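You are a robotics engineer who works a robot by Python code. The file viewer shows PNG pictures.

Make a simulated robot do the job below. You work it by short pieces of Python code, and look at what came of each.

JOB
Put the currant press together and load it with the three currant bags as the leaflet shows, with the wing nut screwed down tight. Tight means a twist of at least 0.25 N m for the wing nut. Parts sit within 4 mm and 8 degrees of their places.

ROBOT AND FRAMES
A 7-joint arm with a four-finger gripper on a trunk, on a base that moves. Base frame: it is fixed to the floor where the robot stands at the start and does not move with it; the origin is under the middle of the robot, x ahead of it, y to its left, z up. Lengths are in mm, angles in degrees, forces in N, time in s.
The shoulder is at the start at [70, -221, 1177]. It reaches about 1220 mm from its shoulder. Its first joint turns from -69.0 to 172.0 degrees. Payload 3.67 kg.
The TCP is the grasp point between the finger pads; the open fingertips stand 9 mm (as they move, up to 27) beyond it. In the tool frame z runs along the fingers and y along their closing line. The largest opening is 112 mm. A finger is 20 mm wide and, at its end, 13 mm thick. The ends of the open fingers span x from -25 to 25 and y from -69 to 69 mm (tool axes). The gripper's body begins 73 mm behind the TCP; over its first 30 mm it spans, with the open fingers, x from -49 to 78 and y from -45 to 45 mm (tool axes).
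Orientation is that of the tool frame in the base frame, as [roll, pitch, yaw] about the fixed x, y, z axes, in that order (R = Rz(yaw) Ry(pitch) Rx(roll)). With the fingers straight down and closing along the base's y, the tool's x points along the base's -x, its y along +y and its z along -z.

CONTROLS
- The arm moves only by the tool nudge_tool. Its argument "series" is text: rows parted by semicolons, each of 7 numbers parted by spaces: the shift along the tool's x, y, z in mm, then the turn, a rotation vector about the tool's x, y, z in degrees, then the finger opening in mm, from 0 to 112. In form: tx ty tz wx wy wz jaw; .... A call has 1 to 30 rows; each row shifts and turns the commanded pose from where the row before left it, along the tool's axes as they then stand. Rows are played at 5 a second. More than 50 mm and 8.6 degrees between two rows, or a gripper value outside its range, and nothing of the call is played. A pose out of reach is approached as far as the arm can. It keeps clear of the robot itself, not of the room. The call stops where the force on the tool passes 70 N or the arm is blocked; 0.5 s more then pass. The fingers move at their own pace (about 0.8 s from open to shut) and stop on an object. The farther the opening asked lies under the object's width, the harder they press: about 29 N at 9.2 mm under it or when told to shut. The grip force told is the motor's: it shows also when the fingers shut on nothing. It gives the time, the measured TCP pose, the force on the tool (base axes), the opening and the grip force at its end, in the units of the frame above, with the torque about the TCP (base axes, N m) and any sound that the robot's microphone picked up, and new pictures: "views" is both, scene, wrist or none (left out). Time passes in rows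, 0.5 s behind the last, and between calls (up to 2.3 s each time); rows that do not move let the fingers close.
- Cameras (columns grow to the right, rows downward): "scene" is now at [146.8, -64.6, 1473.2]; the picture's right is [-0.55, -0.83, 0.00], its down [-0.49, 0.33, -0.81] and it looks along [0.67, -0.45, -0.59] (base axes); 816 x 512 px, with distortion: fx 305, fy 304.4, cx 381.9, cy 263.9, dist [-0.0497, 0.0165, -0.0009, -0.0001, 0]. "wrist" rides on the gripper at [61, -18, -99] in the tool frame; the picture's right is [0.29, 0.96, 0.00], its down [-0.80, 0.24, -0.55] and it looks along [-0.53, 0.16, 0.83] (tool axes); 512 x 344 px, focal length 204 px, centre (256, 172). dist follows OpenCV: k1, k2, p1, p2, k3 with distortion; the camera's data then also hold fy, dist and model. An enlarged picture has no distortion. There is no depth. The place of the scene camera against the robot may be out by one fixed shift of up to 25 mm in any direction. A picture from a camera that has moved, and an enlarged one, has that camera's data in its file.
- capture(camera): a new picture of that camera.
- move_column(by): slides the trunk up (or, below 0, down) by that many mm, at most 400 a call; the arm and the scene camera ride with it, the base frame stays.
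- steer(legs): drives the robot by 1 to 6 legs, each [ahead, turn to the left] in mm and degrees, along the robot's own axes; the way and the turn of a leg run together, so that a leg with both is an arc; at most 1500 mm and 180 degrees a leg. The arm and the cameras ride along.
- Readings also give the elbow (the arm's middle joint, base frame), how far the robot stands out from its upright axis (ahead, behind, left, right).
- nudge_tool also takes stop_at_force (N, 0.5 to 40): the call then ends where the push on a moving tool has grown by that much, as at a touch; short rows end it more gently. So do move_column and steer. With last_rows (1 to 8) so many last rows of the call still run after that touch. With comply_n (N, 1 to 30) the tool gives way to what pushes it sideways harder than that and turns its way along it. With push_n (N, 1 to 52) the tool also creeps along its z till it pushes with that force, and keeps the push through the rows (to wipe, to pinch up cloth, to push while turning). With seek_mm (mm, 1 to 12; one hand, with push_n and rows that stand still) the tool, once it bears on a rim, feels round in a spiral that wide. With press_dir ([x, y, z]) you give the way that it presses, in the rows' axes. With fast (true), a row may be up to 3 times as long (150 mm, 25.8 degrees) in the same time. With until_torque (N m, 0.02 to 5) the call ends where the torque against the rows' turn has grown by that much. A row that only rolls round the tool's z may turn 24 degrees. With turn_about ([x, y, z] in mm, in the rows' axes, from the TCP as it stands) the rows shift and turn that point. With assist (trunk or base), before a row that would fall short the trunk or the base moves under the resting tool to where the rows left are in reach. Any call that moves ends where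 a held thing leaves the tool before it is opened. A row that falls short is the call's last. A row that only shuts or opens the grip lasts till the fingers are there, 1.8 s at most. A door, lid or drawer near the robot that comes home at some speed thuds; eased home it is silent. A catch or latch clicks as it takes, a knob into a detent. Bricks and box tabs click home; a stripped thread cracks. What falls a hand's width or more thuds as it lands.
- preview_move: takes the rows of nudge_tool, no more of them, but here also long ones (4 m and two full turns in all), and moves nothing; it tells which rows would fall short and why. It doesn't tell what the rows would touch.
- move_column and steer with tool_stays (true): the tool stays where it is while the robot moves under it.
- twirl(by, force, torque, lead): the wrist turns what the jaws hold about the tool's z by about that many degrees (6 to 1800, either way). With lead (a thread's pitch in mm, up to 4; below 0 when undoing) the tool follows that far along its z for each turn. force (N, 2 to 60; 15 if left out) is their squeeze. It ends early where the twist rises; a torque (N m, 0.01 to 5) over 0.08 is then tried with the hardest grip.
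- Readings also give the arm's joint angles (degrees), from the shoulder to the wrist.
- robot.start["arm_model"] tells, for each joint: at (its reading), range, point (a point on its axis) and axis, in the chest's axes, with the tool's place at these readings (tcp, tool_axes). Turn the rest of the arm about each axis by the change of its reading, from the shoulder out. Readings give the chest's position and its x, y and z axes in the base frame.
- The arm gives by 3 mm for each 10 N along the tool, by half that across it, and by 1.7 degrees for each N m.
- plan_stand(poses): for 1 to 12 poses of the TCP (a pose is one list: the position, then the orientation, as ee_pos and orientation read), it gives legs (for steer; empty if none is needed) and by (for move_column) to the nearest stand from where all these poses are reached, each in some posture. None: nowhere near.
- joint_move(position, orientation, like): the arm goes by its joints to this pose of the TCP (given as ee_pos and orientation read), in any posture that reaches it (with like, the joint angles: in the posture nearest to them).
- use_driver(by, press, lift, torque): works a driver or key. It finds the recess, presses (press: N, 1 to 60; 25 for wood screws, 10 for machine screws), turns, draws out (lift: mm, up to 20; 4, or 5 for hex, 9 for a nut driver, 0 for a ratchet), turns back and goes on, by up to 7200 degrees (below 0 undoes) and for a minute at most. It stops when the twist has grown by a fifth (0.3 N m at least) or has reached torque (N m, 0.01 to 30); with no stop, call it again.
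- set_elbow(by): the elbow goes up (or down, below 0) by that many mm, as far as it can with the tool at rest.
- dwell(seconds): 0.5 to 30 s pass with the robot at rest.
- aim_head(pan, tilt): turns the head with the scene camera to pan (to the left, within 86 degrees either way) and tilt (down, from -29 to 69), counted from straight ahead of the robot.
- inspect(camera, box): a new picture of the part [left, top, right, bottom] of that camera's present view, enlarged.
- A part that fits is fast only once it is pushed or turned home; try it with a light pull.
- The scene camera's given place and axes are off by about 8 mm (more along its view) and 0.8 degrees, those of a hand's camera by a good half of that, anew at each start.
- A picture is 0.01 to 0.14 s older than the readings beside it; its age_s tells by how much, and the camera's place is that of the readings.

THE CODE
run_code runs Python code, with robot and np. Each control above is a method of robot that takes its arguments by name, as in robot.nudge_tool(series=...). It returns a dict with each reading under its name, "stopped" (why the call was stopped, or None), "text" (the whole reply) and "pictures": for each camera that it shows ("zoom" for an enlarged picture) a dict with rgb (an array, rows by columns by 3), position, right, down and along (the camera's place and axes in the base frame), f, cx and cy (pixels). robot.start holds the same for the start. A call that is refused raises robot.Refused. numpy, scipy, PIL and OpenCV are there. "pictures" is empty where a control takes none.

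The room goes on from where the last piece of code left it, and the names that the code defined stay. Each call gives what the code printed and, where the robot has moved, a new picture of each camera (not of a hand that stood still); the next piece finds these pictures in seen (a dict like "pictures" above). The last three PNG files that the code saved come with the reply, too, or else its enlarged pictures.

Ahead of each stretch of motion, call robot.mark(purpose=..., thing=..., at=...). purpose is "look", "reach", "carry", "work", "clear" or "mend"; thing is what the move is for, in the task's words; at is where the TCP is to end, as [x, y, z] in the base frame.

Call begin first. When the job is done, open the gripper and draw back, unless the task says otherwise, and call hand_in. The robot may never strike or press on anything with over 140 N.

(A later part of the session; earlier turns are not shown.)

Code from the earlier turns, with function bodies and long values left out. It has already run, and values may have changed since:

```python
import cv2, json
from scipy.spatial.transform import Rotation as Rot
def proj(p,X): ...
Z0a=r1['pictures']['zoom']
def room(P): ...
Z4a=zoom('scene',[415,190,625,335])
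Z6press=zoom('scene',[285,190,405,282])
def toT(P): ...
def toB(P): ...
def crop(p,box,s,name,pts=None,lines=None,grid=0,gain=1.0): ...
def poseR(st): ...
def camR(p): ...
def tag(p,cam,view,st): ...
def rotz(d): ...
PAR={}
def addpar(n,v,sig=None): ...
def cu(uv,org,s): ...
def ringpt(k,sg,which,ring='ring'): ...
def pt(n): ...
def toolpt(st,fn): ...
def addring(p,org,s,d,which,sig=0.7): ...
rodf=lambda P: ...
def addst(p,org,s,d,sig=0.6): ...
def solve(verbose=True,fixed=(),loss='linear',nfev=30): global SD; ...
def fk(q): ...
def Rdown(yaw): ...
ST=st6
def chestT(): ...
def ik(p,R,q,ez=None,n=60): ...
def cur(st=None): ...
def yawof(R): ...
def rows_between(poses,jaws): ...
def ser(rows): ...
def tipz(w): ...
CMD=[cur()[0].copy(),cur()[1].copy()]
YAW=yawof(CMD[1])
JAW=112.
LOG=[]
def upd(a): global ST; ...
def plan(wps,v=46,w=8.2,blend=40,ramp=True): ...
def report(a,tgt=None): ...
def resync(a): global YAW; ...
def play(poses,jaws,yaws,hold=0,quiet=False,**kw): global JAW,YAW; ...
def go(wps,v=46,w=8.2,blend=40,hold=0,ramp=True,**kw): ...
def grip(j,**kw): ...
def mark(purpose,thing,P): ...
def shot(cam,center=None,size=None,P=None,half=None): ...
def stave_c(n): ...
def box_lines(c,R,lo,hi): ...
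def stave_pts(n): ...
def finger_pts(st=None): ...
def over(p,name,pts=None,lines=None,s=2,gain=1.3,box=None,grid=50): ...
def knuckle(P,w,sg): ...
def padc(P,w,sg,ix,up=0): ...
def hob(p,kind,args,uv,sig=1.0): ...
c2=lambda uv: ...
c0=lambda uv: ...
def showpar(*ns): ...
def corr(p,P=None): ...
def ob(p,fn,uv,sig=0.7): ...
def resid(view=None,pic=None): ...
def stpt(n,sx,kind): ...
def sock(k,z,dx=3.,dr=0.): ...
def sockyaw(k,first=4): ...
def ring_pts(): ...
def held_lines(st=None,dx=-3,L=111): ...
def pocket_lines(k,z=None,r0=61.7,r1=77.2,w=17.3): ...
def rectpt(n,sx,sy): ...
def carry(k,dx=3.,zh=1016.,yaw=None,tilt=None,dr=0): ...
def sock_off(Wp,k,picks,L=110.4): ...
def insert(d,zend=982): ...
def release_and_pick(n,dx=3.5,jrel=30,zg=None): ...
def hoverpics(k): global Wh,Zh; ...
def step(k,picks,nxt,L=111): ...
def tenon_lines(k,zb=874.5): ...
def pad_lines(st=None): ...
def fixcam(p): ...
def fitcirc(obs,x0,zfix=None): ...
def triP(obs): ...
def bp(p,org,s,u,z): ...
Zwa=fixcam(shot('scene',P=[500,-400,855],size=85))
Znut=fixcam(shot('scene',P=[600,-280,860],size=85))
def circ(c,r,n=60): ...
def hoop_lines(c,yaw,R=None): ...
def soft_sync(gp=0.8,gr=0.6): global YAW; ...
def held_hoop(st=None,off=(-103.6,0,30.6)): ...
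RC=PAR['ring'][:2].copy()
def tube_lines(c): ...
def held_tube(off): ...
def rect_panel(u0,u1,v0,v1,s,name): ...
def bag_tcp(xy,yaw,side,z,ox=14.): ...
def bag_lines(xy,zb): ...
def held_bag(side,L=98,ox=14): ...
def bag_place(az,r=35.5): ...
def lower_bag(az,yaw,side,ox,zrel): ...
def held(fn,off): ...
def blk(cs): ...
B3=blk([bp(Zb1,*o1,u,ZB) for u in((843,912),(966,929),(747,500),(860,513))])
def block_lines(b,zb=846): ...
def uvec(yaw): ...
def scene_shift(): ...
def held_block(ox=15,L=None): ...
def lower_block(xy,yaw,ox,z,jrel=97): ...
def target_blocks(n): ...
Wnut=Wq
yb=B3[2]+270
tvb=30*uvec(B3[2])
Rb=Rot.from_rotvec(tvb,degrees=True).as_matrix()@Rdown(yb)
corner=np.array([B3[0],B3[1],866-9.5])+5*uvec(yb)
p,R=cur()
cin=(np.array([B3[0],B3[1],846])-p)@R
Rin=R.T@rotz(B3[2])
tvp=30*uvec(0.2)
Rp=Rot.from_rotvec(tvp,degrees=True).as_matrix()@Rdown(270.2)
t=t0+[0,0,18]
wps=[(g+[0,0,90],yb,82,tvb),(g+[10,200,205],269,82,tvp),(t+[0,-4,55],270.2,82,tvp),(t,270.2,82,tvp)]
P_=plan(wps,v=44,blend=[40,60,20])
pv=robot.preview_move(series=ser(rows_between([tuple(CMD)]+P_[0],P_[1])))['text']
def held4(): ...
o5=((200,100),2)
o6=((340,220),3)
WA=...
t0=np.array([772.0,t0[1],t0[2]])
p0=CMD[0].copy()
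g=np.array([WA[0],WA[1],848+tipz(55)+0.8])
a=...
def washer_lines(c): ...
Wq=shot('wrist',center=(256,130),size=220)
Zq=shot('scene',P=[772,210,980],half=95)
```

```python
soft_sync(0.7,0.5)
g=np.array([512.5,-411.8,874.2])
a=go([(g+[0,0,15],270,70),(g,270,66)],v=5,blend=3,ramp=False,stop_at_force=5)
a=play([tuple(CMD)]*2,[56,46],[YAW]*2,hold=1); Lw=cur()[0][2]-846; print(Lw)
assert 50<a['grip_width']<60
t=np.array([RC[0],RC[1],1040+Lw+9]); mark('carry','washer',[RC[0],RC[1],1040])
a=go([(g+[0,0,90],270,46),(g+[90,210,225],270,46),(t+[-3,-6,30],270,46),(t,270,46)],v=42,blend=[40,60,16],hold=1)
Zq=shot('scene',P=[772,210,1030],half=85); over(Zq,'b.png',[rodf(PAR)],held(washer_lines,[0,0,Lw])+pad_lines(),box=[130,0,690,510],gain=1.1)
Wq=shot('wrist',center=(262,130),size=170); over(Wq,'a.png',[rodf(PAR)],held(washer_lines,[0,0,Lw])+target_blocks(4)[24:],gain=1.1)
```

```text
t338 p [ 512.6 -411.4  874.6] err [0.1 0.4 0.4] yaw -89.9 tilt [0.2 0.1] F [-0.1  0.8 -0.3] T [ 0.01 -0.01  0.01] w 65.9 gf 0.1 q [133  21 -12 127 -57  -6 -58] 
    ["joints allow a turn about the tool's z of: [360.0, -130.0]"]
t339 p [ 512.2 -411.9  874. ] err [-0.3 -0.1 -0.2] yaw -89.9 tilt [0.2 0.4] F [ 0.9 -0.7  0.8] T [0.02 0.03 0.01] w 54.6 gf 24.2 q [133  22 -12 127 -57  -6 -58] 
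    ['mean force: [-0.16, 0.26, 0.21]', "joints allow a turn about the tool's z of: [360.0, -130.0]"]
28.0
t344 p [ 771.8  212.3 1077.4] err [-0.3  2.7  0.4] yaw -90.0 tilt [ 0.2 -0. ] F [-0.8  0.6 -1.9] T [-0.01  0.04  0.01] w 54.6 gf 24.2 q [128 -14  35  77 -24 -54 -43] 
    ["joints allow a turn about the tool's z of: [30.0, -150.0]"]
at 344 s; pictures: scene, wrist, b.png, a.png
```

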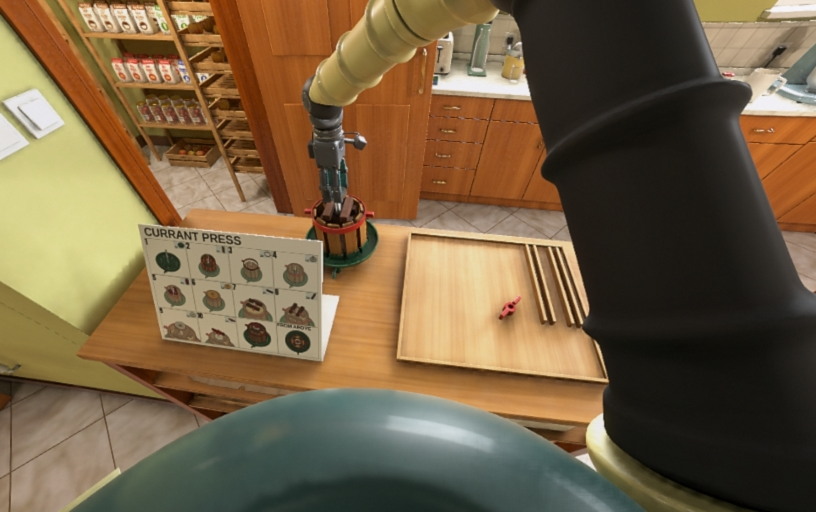

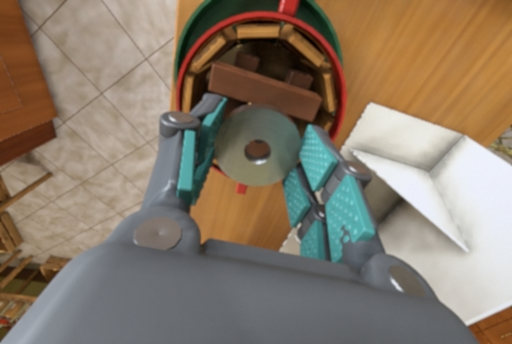

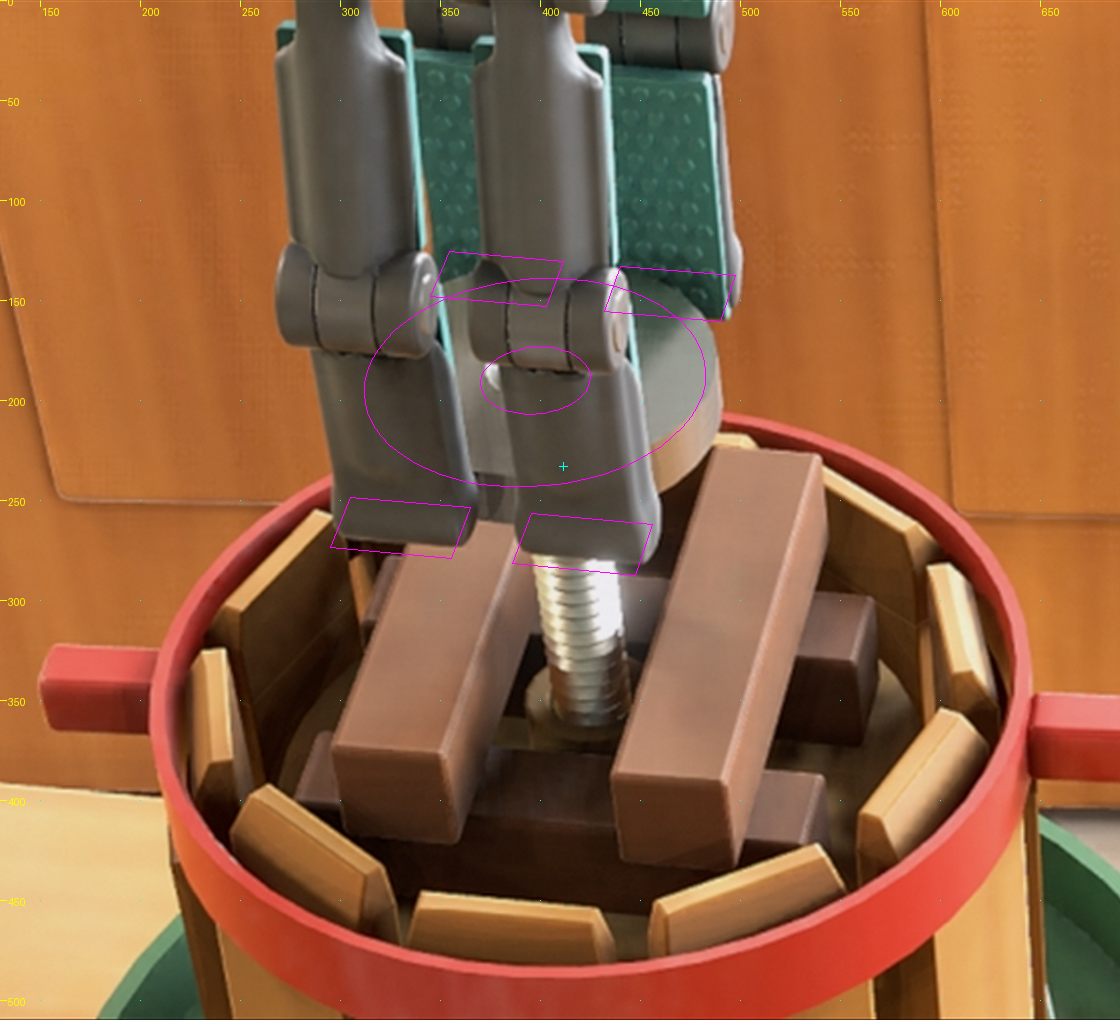

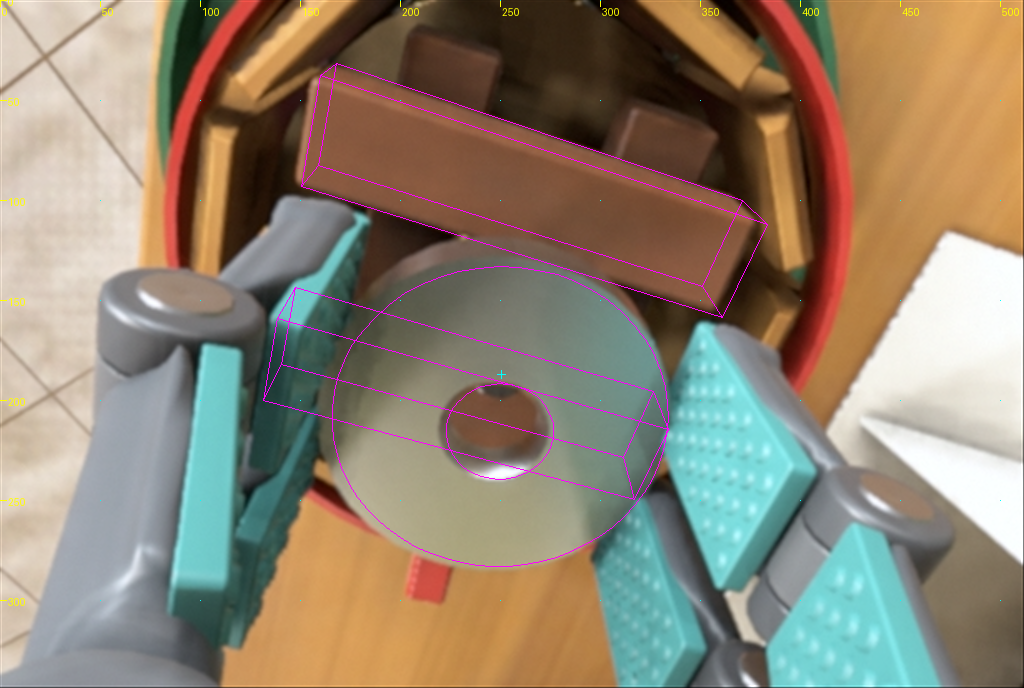

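```python
CMD[0]=CMD[0]+[0.4,1.9,0]
a=go([([RC[0],RC[1],1072],270,46),([RC[0],RC[1],1036.5],270,46)],v=5,blend=2,ramp=False,stop_at_force=4)
print('washer bottom',cur()[0][2]-Lw)
o7=((200,60),2);o3=((280,40),3)
print('nut hub top',fitcirc([(Znut,*o7,[(353,355),(380,320),(410,313),(488,380),(470,415),(440,426)]),(Wnut,(0,0),2,[(660,170),(787,165),(750,107),(710,237),(680,222),(775,200)]),(Z0a,*o3,[(242,445),(290,411),(344,437),(300,466)])],[605,-278,866,15]))
print('nut hole',fitcirc([(Znut,*o7,[(387,362),(412,339),(456,378),(430,400)]),(Wnut,(0,0),2,[(691,178),(722,142),(754,172),(722,210)]),(Z0a,*o3,[(265,440),(290,425),(315,437),(290,452)])],[605,-278,866,7]))
print('wing far end',triP([(Znut,*o7,(532,251)),(Z0a,*o3,(190,507)),(Z4a,*o6,(270,83))]))
print('wing near end',triP([(Znut,*o7,(319,470)),(Z0a,*o3,(383,356)),(Z4a,*o6,(112,222))]))
print('wing near end bottom',triP([(Znut,*o7,(293,517)),(Z4a,*o6,(93,271))]), bp(Znut,*o7,(293,517),855))
# pitch from the earlier picture of the bare spindle
q=corr(Z6press); zs=np.arange(955,1028,0.1); u=(q['position'][:2]-RC);u/=np.linalg.norm(u)
uv=proj(q,np.c_[np.tile(RC+u*6.5,(len(zs),1)),zs]).astype(np.float32)
sig=cv2.remap(cv2.cvtColor(Z6press['rgb'],cv2.COLOR_RGB2GRAY).astype(np.float32),uv[:,0][None]-4,uv[:,1][None],cv2.INTER_CUBIC)[0]; sig-=sig.mean()
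ps=np.arange(1.5,5,0.01); pw=[abs((sig*np.exp(2j*np.pi*zs/p)).sum()) for p in ps]; print('pitch',ps[np.argmax(pw)])
print('elbow',toT(ST['elbow']))
```

```text
t345 p [ 771.1  209.2 1063.2] err [-1.  -0.3 26.7] yaw -90.0 tilt [0.2 0.1] F [-1.6  0.5 -0.5] T [0.03 0.01 0.  ] w 54.6 gf 24.4 q [127 -15  35  78 -24 -53 -43] STOP:stopped in row 5: the force on the tool changed by as much as was asked; the commanded pose now lies on the row's line, as far along as the tool got
    ["joints allow a turn about the tool's z of: [30.0, -150.0]", "stopped in row 5: the force on the tool changed by as much as was asked; the commanded pose now lies on the row's line, as far along as the tool got"]
washer bottom 1035.2
nut hub top (array([ 598.32, -280.67,  867.46,   14.62]), np.float64(0.5921437959265482))
nut hole (array([ 598.22, -280.69,  867.53,    7.49]), np.float64(0.4545039766720231))
wing far end (array([ 632.34, -309.2 ,  870.91]), [0.5, 0.4, 0.9])
wing near end (array([ 565.77, -252.56,  871.84]), [0.3, 0.6, 0.3])
wing near end bottom (array([ 564.59, -252.05,  853.58]), [0.0, 0.0]) [ 563.71 -251.47  855.  ]
pitch 3.0000000000000013
elbow [ 487.47  -77.75 1545.1 ]
at 345 s; pictures: scene, wrist
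```

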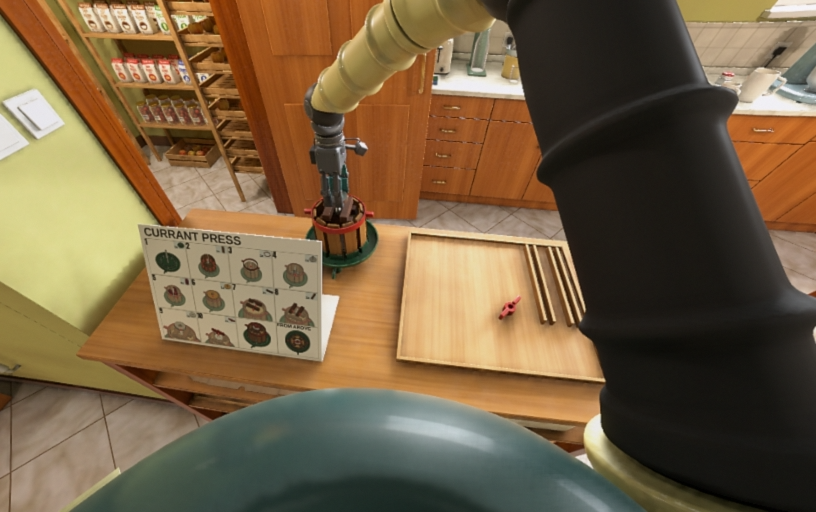

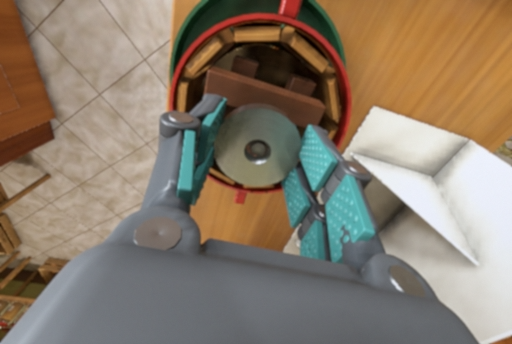

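```python
Wq=shot('wrist',center=(258,148),size=60); over(Wq,'a.png',[rodf(PAR)],held(washer_lines,[0,0,Lw])+[circ(rodf(PAR),4.5),circ(rodf(PAR)-[0,0,7],7)],gain=1.3)
```

```text
at 345 s; pictures: a.png
```

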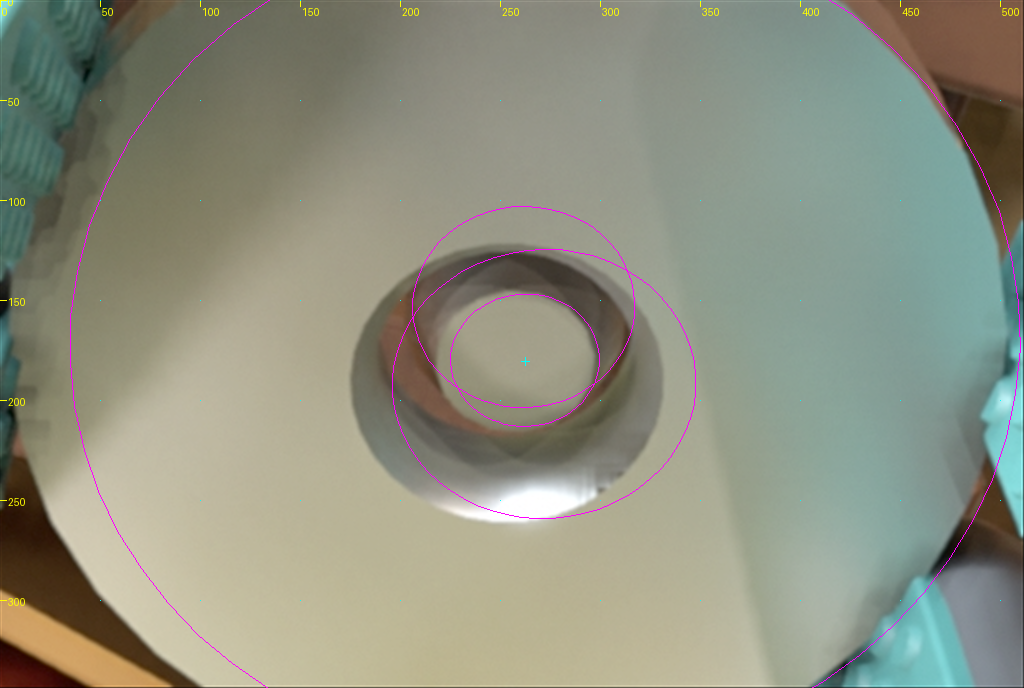

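```python
q=CMD[0]+[-1.0,0.2,0]
a=go([([q[0],q[1],q[2]-1],270,46),([q[0],q[1],1036.5],270,46)],v=4,blend=1,ramp=False,stop_at_force=6)
print('washer bottom',cur()[0][2]-Lw)
Wq=shot('wrist',center=(258,148),size=110); over(Wq,'a.png',None,None,gain=1.3,s=1)
```

```text
t347 p [ 769.4  209.2 1039.5] err [-0.7 -0.2  3. ] yaw -90.0 tilt [0.2 0.1] F [-0.7  0.5 -1.7] T [ 0.06 -0.02  0.03] w 54.6 gf 23.8 q [126 -15  34  78 -24 -51 -43] STOP:stopped in row 7: the force on the tool changed by as much as was asked; the commanded pose now lies on the row's line, as far along as the tool got
    ["joints allow a turn about the tool's z of: [20.0, -150.0]", "stopped in row 7: the force on the tool changed by as much as was asked; the commanded pose now lies on the row's line, as far along as the tool got"]
washer bottom 1011.5
at 347 s; pictures: scene, wrist, a.png
```

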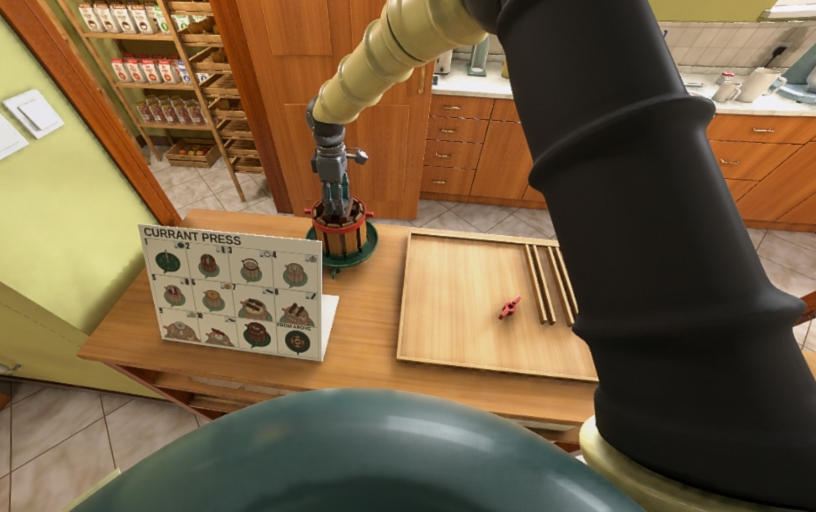

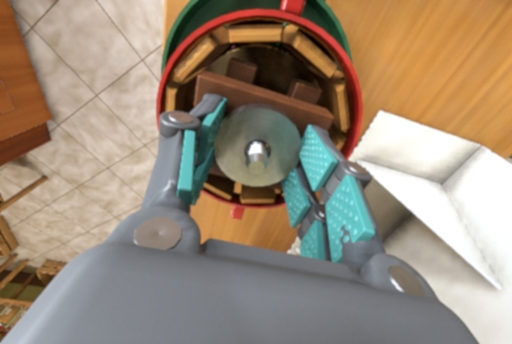

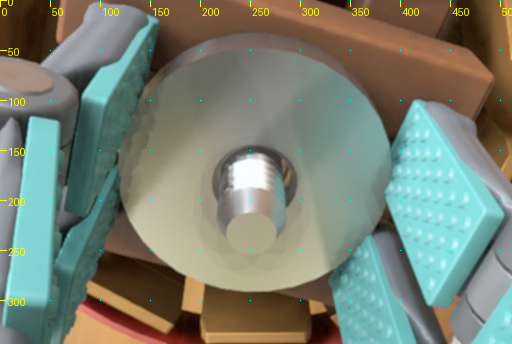

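```python
p0=CMD[0].copy(); mark('clear','washer',[p0[0],p0[1],1090])
a=play([(p0,CMD[1])]*2,[58,66],[YAW]*2,hold=1)
NUT=np.array([598.4,-280.7]); yn=319.6
g=np.r_[NUT,878.5]; mark('reach','wing nut',g)
a=go([([p0[0],p0[1],1070],YAW,66),([p0[0]-5,p0[1]-20,1100],YAW+2,64),([g[0]+10,g[1]+25,985],yn-2,50),([g[0],g[1],950],yn,50),([g[0],g[1],910],yn,50)],blend=[12,30,30,10])
def nut_lines(c,yaw=0):
    R=rotz(yaw);c=np.array(c,float)
    L=[circ([0,0,21.5],14.7)@R.T+c,circ([0,0,21.5],7.5)@R.T+c]
    for s in(-1,1): L+=[l for l in box_lines(c,R,[s*11,-4.5,25.5],[s*45,4.5,25.5]) if np.linalg.norm(l[0]-l[1])>1]
    return L
Wq=shot('wrist',center=(262,130),size=180); over(Wq,'a.png',None,nut_lines([*NUT,846],yn)+pad_lines(),gain=1.1)
Zq=shot('scene',P=[772,210,990],half=85); over(Zq,'b.png',[rodf(PAR)],target_blocks(4)[24:]+washer_lines([*RC,1011.5]),box=[130,0,690,510],gain=1.3)
```

```text
t348 p [ 769.1  209.  1039.2] err [-0.3 -0.3 -0.3] yaw -90.0 tilt [-0.3 -0. ] F [ 0.1  0.  -0.5] T [-0.   -0.04  0.01] w 65.9 gf 0.2 q [126 -16  34  78 -24 -52 -43] 
    ['mean force: [-0.11, 0.0, -0.32]', "joints allow a turn about the tool's z of: [20.0, -150.0]"]
t352 p [ 600.1 -280.9  912.1] err [ 1.7 -0.2  2.1] yaw -40.4 tilt [-0.2 -0.4] F [ 0.1 -0.9  0.2] T [-0.01  0.01  0.02] w 50.4 gf 0.0 q [132  22   8 122 -66 -23 -87] 
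    ["joints allow a turn about the tool's z of: [320.0, -90.0]"]
at 352 s; pictures: scene, wrist, a.png, b.png
```

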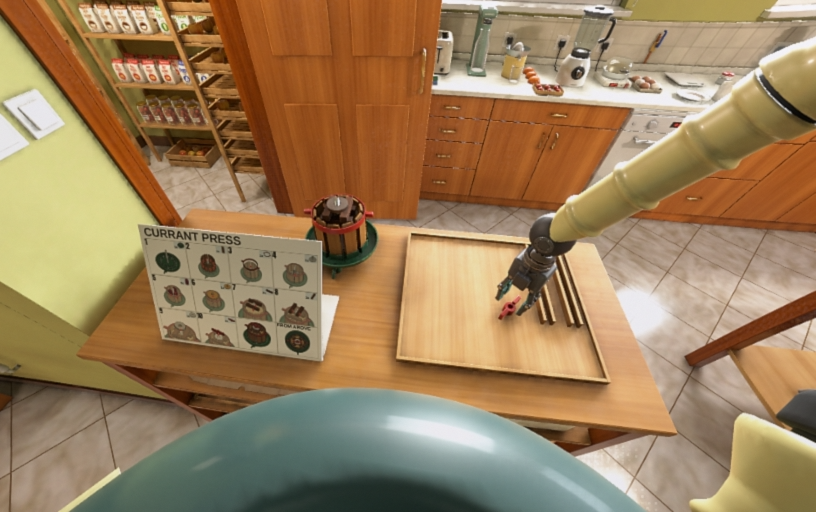

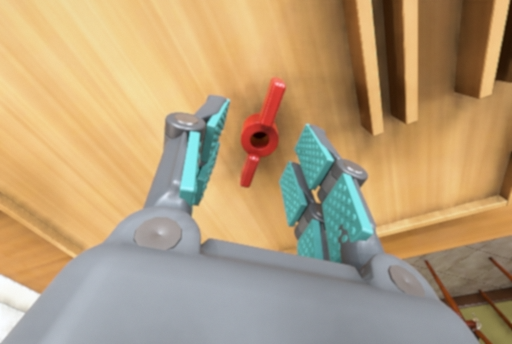

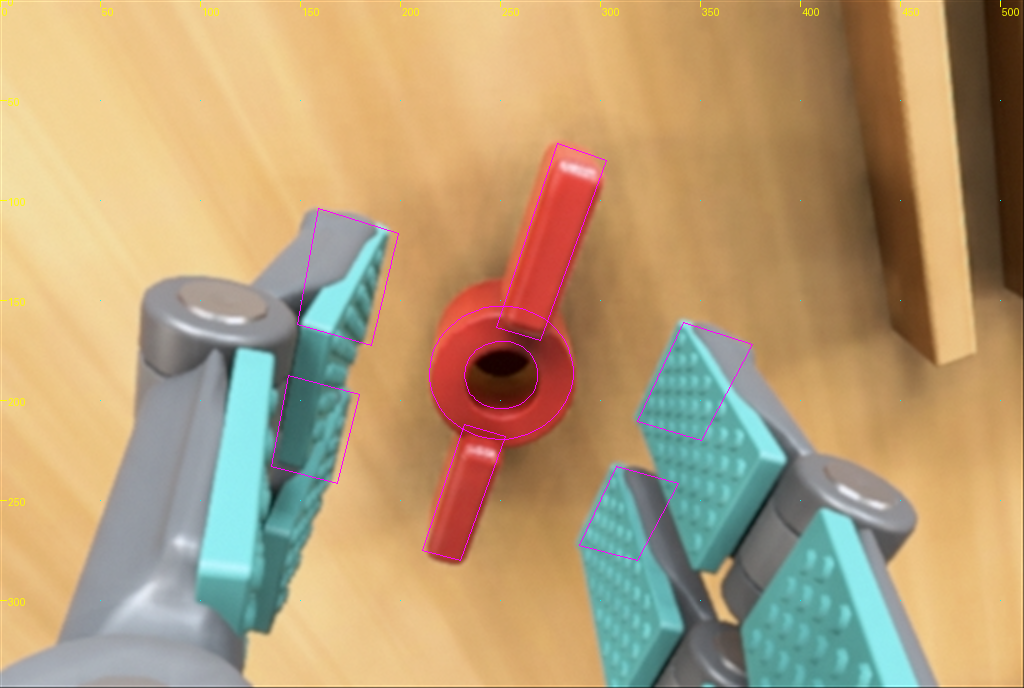

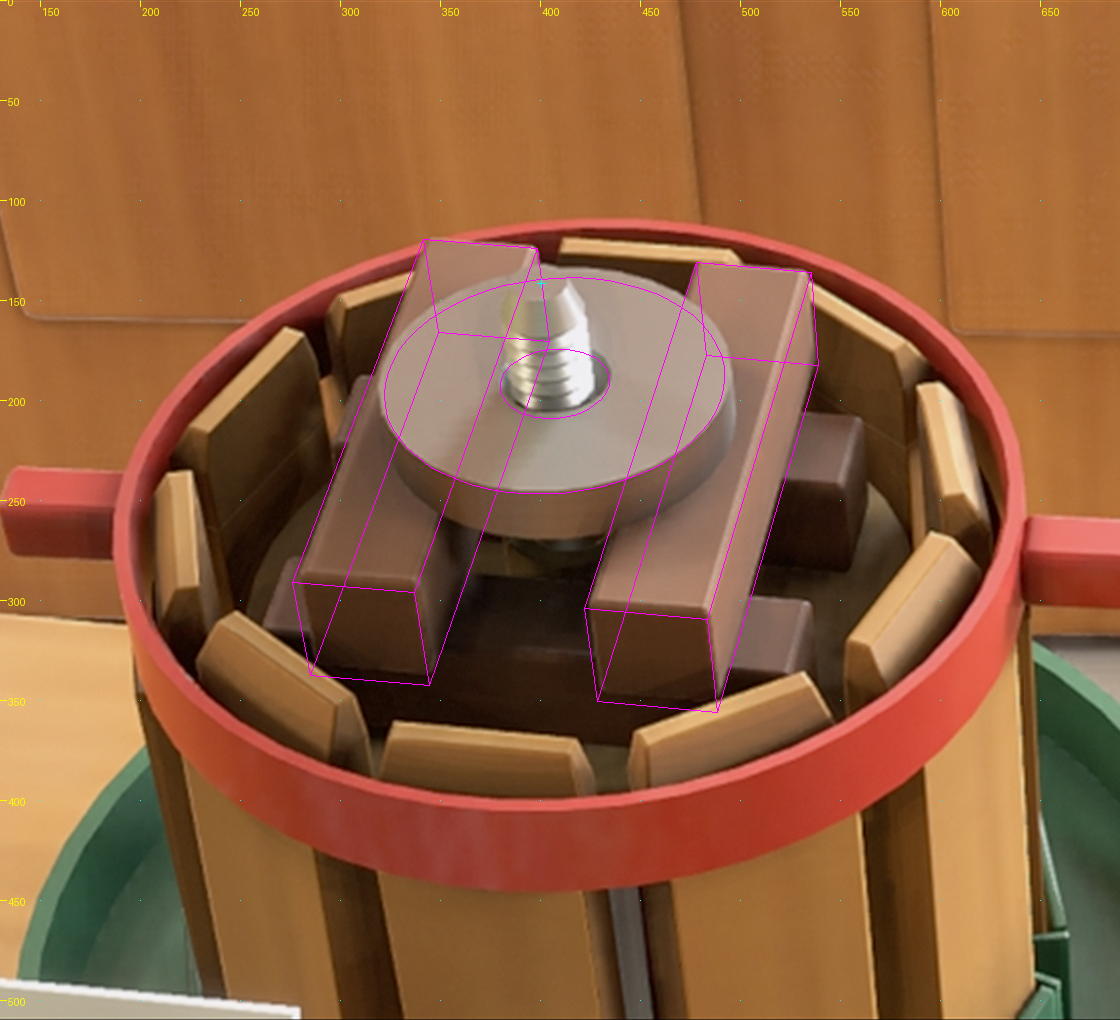

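```python
soft_sync(0.8,0.5)
g=np.r_[NUT+[-0.6,0.5],878.5]
a=go([(g+[0,0,18],yn,46),(g,yn,42)],v=10,blend=4,ramp=False)
a=grip(0); Ln=cur()[0][2]-846; print(Ln)
assert 22<a['grip_width']<32
t=np.array([RC[0],RC[1],1040+Ln+8]); mark('carry','wing nut',[RC[0],RC[1],1066])
a=go([(g+[0,0,90],yn,0),(g+[60,170,225],335,0),(t+[-3,-6,30],359,0),(t,360,0)],v=42,blend=[40,60,16],hold=1)
Zq=shot('scene',P=[772,210,1040],half=70); over(Zq,'b.png',[rodf(PAR)],held(nut_lines,[0,0,Ln])+pad_lines(),box=[130,0,690,510],gain=1.1)
Wq=shot('wrist',center=(260,135),size=120); over(Wq,'a.png',[rodf(PAR)],held(nut_lines,[0,0,Ln])+washer_lines([*RC,1011.5]),gain=1.1)
def rollrows(deg,jaw,step=22.5):
    n=int(np.ceil(abs(deg)/step)); return [[0,0,0,0,0,deg/n,jaw]]*n
for d in (180,270): print(robot.preview_move(series=ser(rollrows(d,0)))['text'])
print(toT(ST['elbow']))
```

```text
t354 p [ 596.8 -280.   878. ] err [-1.   0.2 -0.5] yaw -40.5 tilt [-0.2  0.1] F [-0.2 -0.1 -0.2] T [ 0.    0.02 -0.01] w 42.5 gf 0.0 q [129  20   7 121 -68 -20 -85] 
    ["joints allow a turn about the tool's z of: [360.0, -90.0]"]
t355 p [ 597.2 -280.1  878. ] err [-0.6  0.1 -0.5] yaw -40.5 tilt [-0.1  0.2] F [-0.2  0.5 -0.8] T [-0.01 -0.01 -0.01] w 25.7 gf 28.9 q [129  20   7 121 -68 -20 -85] 
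    ['mean force: [-0.06, -0.18, 0.39]', "joints allow a turn about the tool's z of: [360.0, -90.0]"]
32.0
t360 p [ 774.6  209.2 1078.2] err [ 2.5 -0.3 -1.8] yaw 0.0 tilt [-0.1 -0.1] F [ 0.1 -0.3 -2.3] T [-0.02 -0.01  0.01] w 25.7 gf 28.4 q [ 120   -6   49   77  -45  -62 -121] 
    ["joints allow a turn about the tool's z of: [110.0, -60.0]"]
every row is in reach
every row is in reach
[ 525.14 -151.06 1508.  ]
at 360 s; pictures: scene, wrist, b.png, a.png
```

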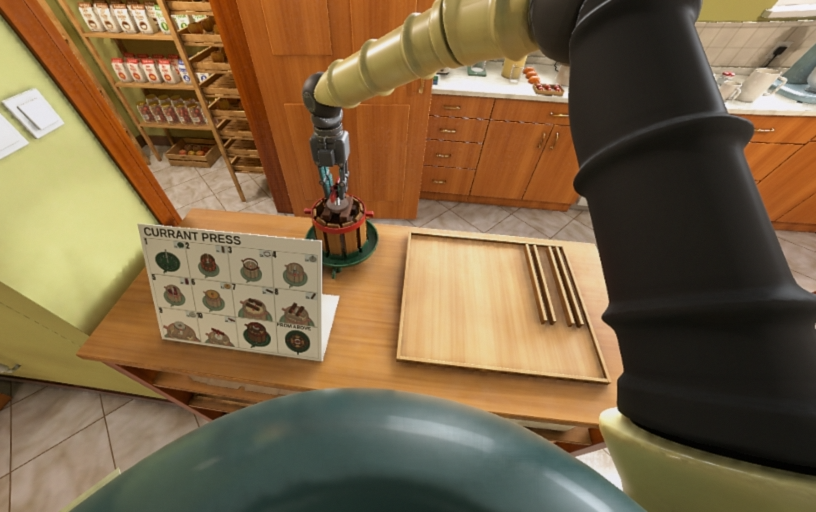

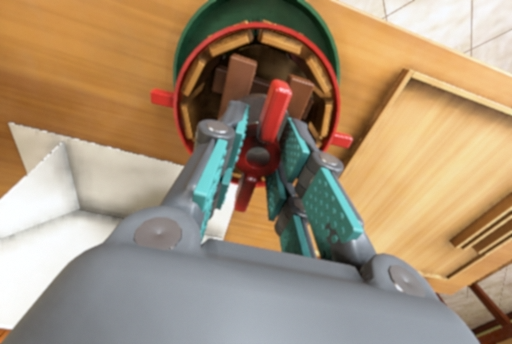

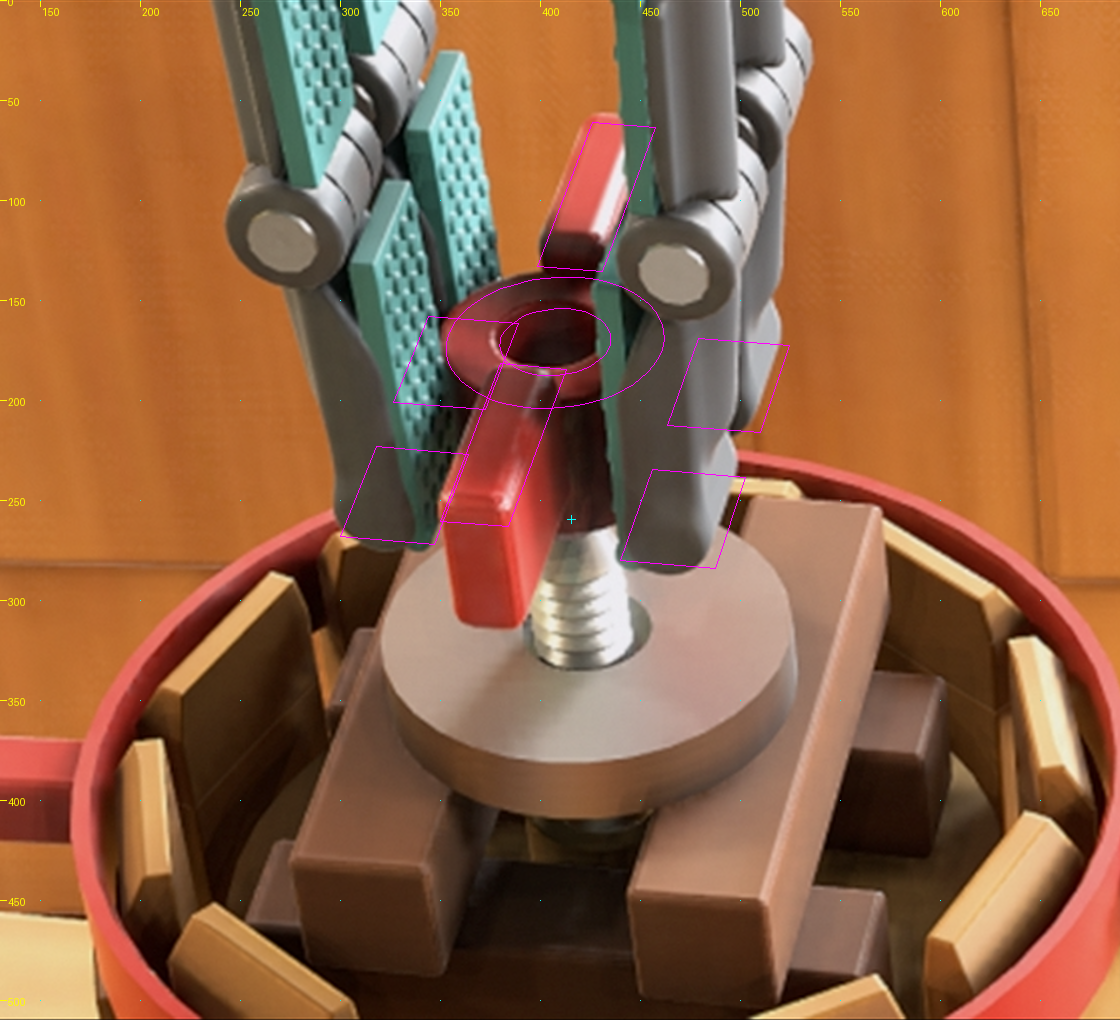

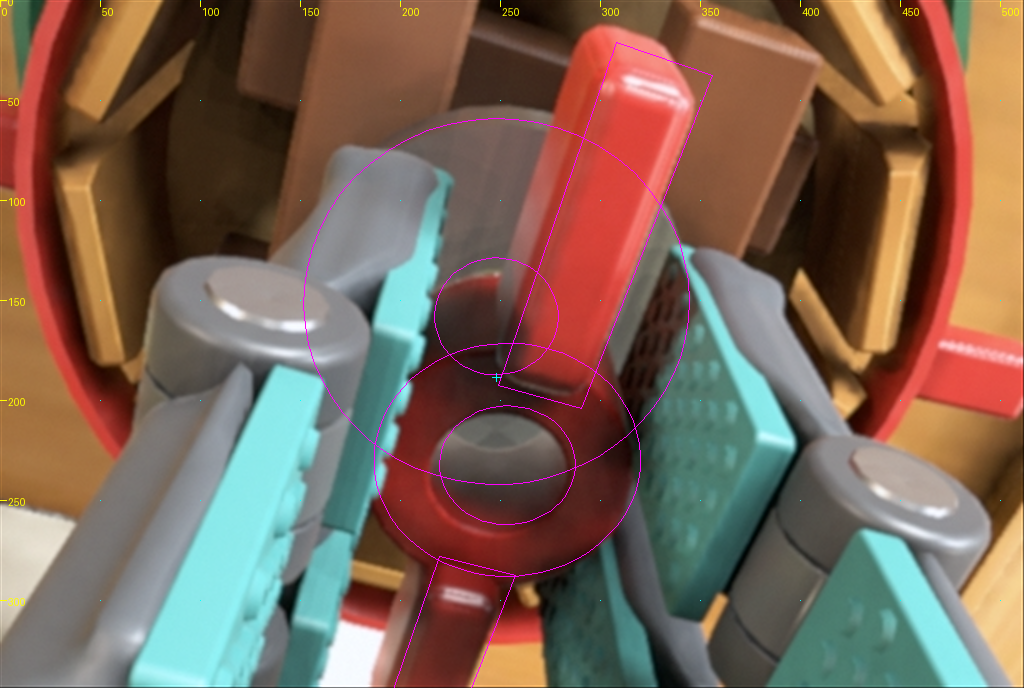

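```python
q=CMD[0]+[-1.9,-0.3,0]
a=go([([q[0],q[1],1076],360,0),([q[0],q[1],1058],360,0)],v=2.5,blend=1,ramp=False,stop_at_force=5)
print('nut bottom',cur()[0][2]-Ln)
Zq=shot('scene',P=[772,210,1040],half=70); over(Zq,'b.png',[rodf(PAR)],nut_lines([RC[0],RC[1],cur()[0][2]-Ln],0),box=[230,50,590,450],gain=1.1)
Wq=shot('wrist',center=(258,150),size=60); over(Wq,'a.png',[rodf(PAR)],held(nut_lines,[0,0,Ln])+[circ(rodf(PAR),4.5)],gain=1.6)
```

```text
t361 p [ 770.9  209.8 1065.1] err [0.7 0.6 7.1] yaw -0.0 tilt [-0.  -0.1] F [-0.5  0.8 -1.3] T [-0.    0.01 -0.01] w 25.7 gf 28.4 q [ 120   -6   49   78  -45  -60 -121] STOP:stopped in row 7: the force on the tool changed by as much as was asked; the commanded pose now lies on the row's line, as far along as the tool got
    ["joints allow a turn about the tool's z of: [110.0, -60.0]", "stopped in row 7: the force on the tool changed by as much as was asked; the commanded pose now lies on the row's line, as far along as the tool got"]
nut bottom 1033.1
at 361 s; pictures: scene, wrist, b.png, a.png
```

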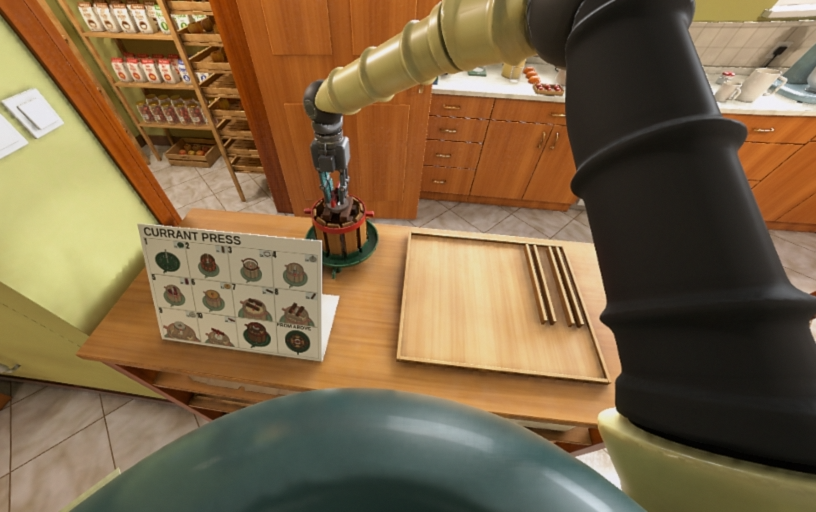

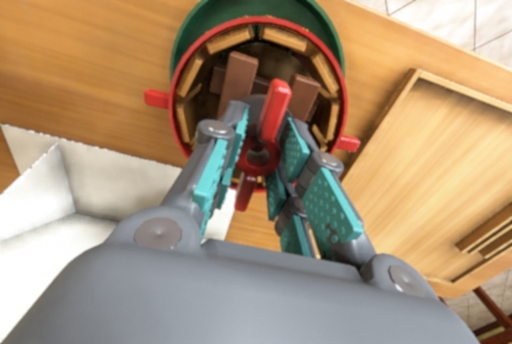

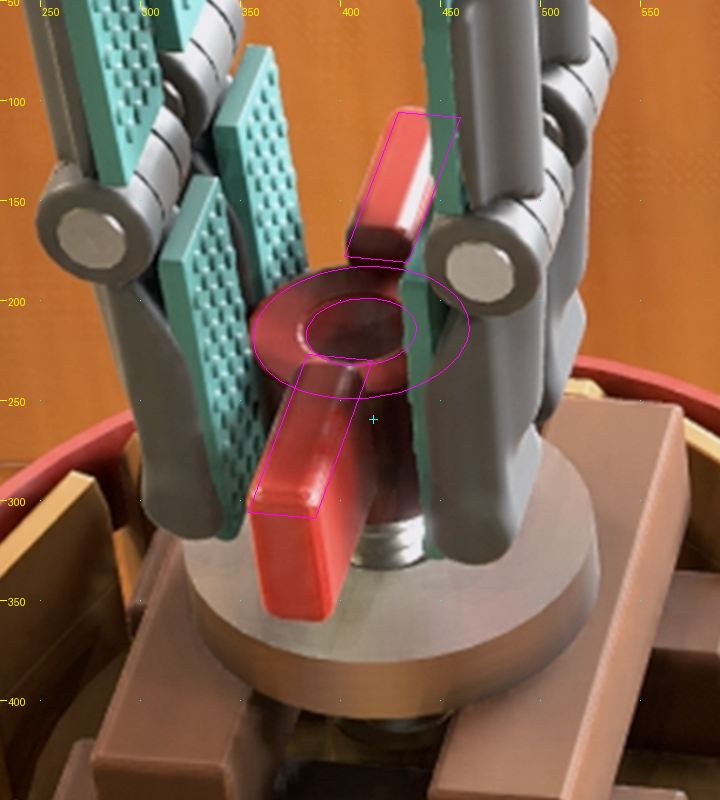

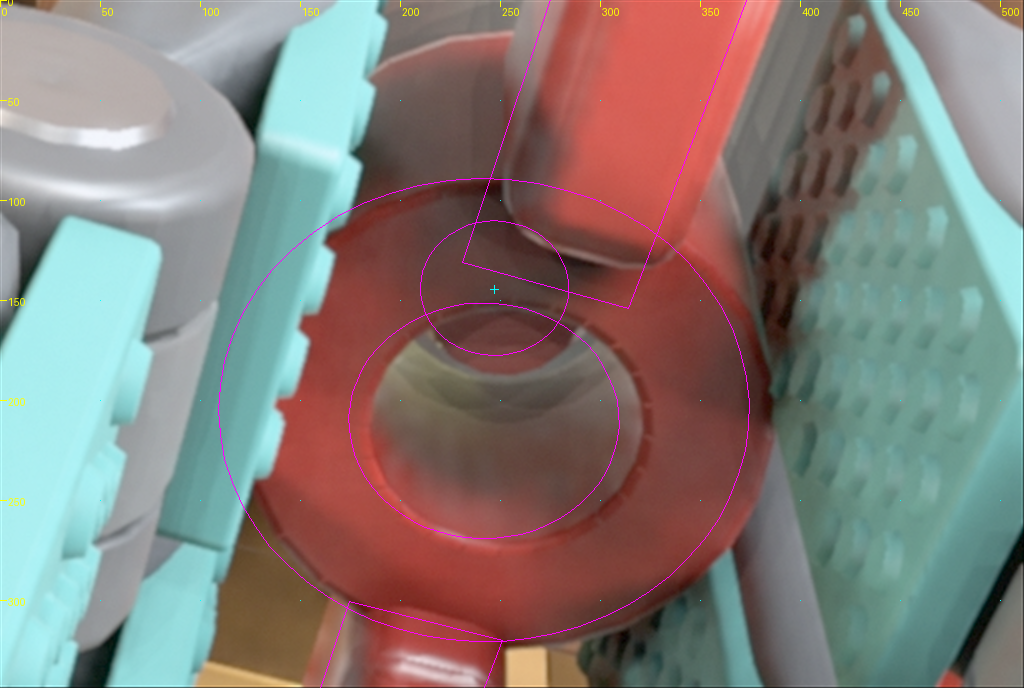

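```python
mark('work','wing nut',[RC[0],RC[1],1052])
def raw(rows,**kw):
    global YAW,JAW
    a=upd(robot.nudge_tool(series=ser(rows),**kw)); LOG.append(a['text'])
    YAW=YAW-sum(r[5] for r in rows); JAW=rows[-1][6]
    resync(a); report(a); return a
a=raw([[0,0,0,0,0,0,0]]+rollrows(270,0,18)+[[0,0,0,0,0,0,0]],push_n=5,until_torque=0.2)
print('nut bottom',cur()[0][2]-Ln,YAW)
Zq=shot('scene',P=[772,210,1040],half=70); over(Zq,'b.png',[rodf(PAR)],nut_lines([RC[0],RC[1],cur()[0][2]-Ln],YAW),box=[230,50,590,450],gain=1.1)
Wq=shot('wrist',center=(258,140),size=110); over(Wq,'a.png',[rodf(PAR)],held(nut_lines,[0,0,Ln])+[circ(rodf(PAR),4.5)],gain=1.4)
```

```text
t364 p [ 771.3  210.5 1064.2] err  yaw -120.3 tilt [0.4 0.1] F [-2.6  2.4  0. ] T [-0.   -0.07  0.05] w 25.7 gf 28.5 q [131 -20  28  78 -11 -51 -21] STOP:stopped in row 9: the arm was blocked (upper arm on the robot's body); the commanded pose is now the measured one
    ["joints allow a turn about the tool's z of: [0.0, -180.0]", 'the upper arm leant on something, up to 96 N', 'hardest press of base, trunk or arm so far: 84 N', 'stops so far: 1', "stopped in row 9: the arm was blocked (upper arm on the robot's body); the commanded pose is now the measured one"]
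nut bottom 1032.2 239.7
at 364 s; hardest press of base, trunk or arm so far: 84 N; pictures: scene, wrist, b.png, a.png
```

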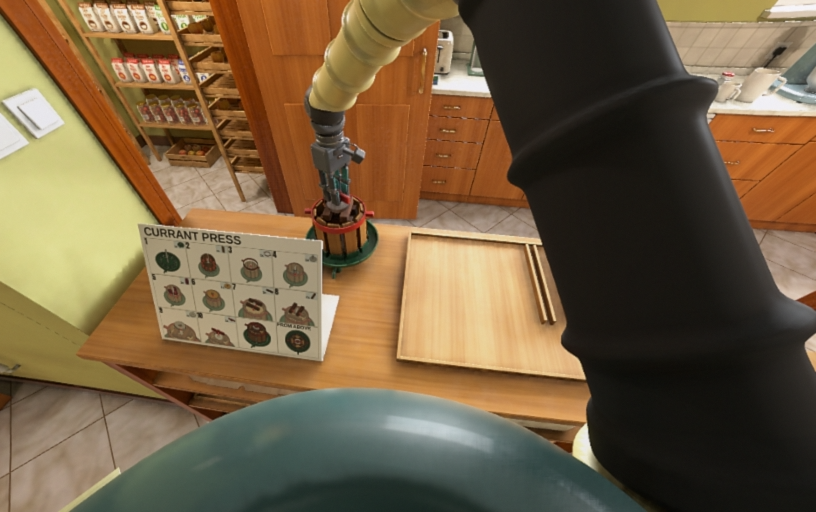

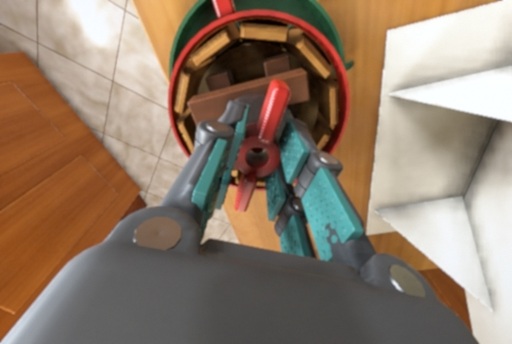

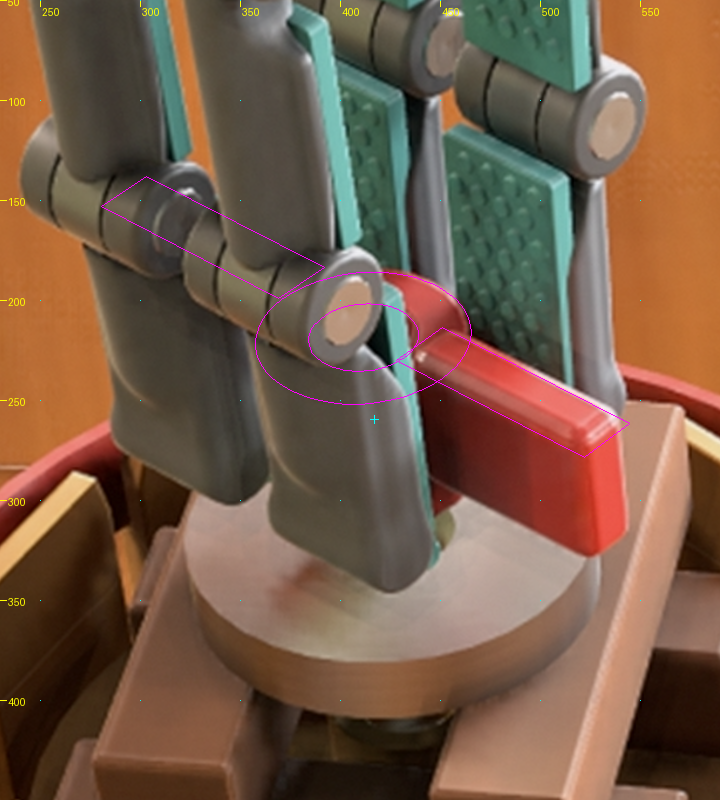

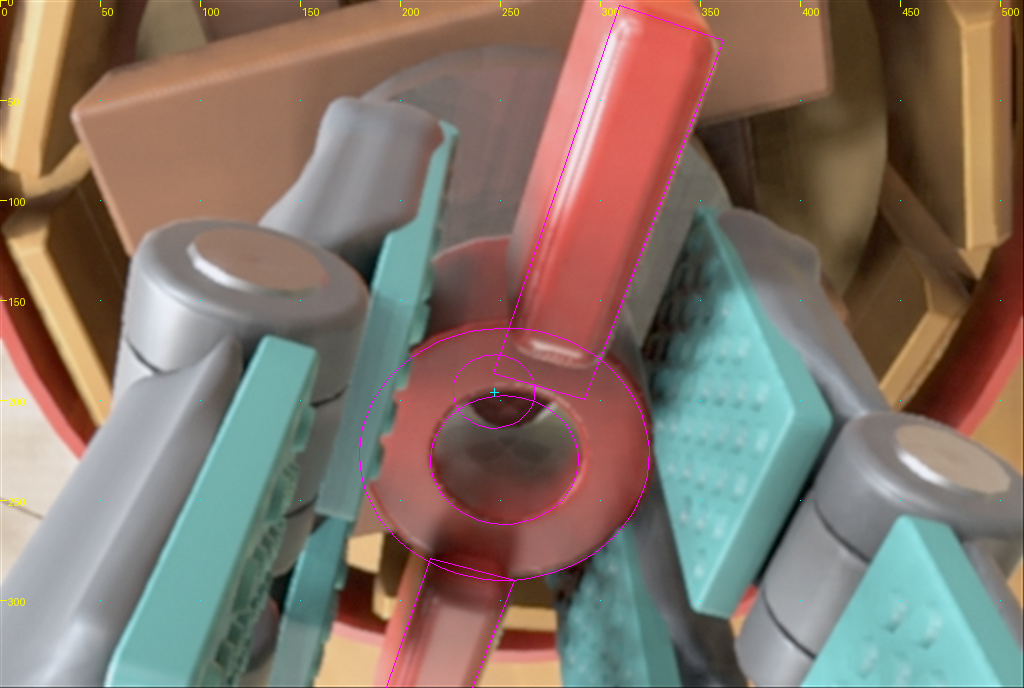

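```python
print(toT(ST['elbow']))
mark('mend','elbow away from the body, wing nut held',cur()[0])
a=upd(robot.set_elbow(by=-230)); report(a); print(toT(a['elbow']),a['trunk travel left (down, up)']); resync(a)
Wq=shot('wrist',center=(258,140),size=110); over(Wq,'a.png',[rodf(PAR)],held(nut_lines,[0,0,Ln])+[circ(rodf(PAR),4.5)],gain=1.4,s=1)
```

```text
[ 457.42  -34.1  1558.1 ]
t366 p [ 770.5  208.8 1064.8] err  yaw -120.3 tilt [ 0.4 -0.1] F [-4.5  2.9 -3. ] T [-0.04  0.02  0.06] w 25.7 gf 28.7 q [ 99   4  80  78 -80 -82  12] 
    ['the upper arm leant on something, up to 54 N', 'hardest press of base, trunk or arm so far: 84 N', 'stops so far: 1']
[ 584.57 -232.65 1340.6 ] [-715.0, 125.0]
at 366 s; hardest press of base, trunk or arm so far: 84 N; pictures: scene, wrist, a.png
```

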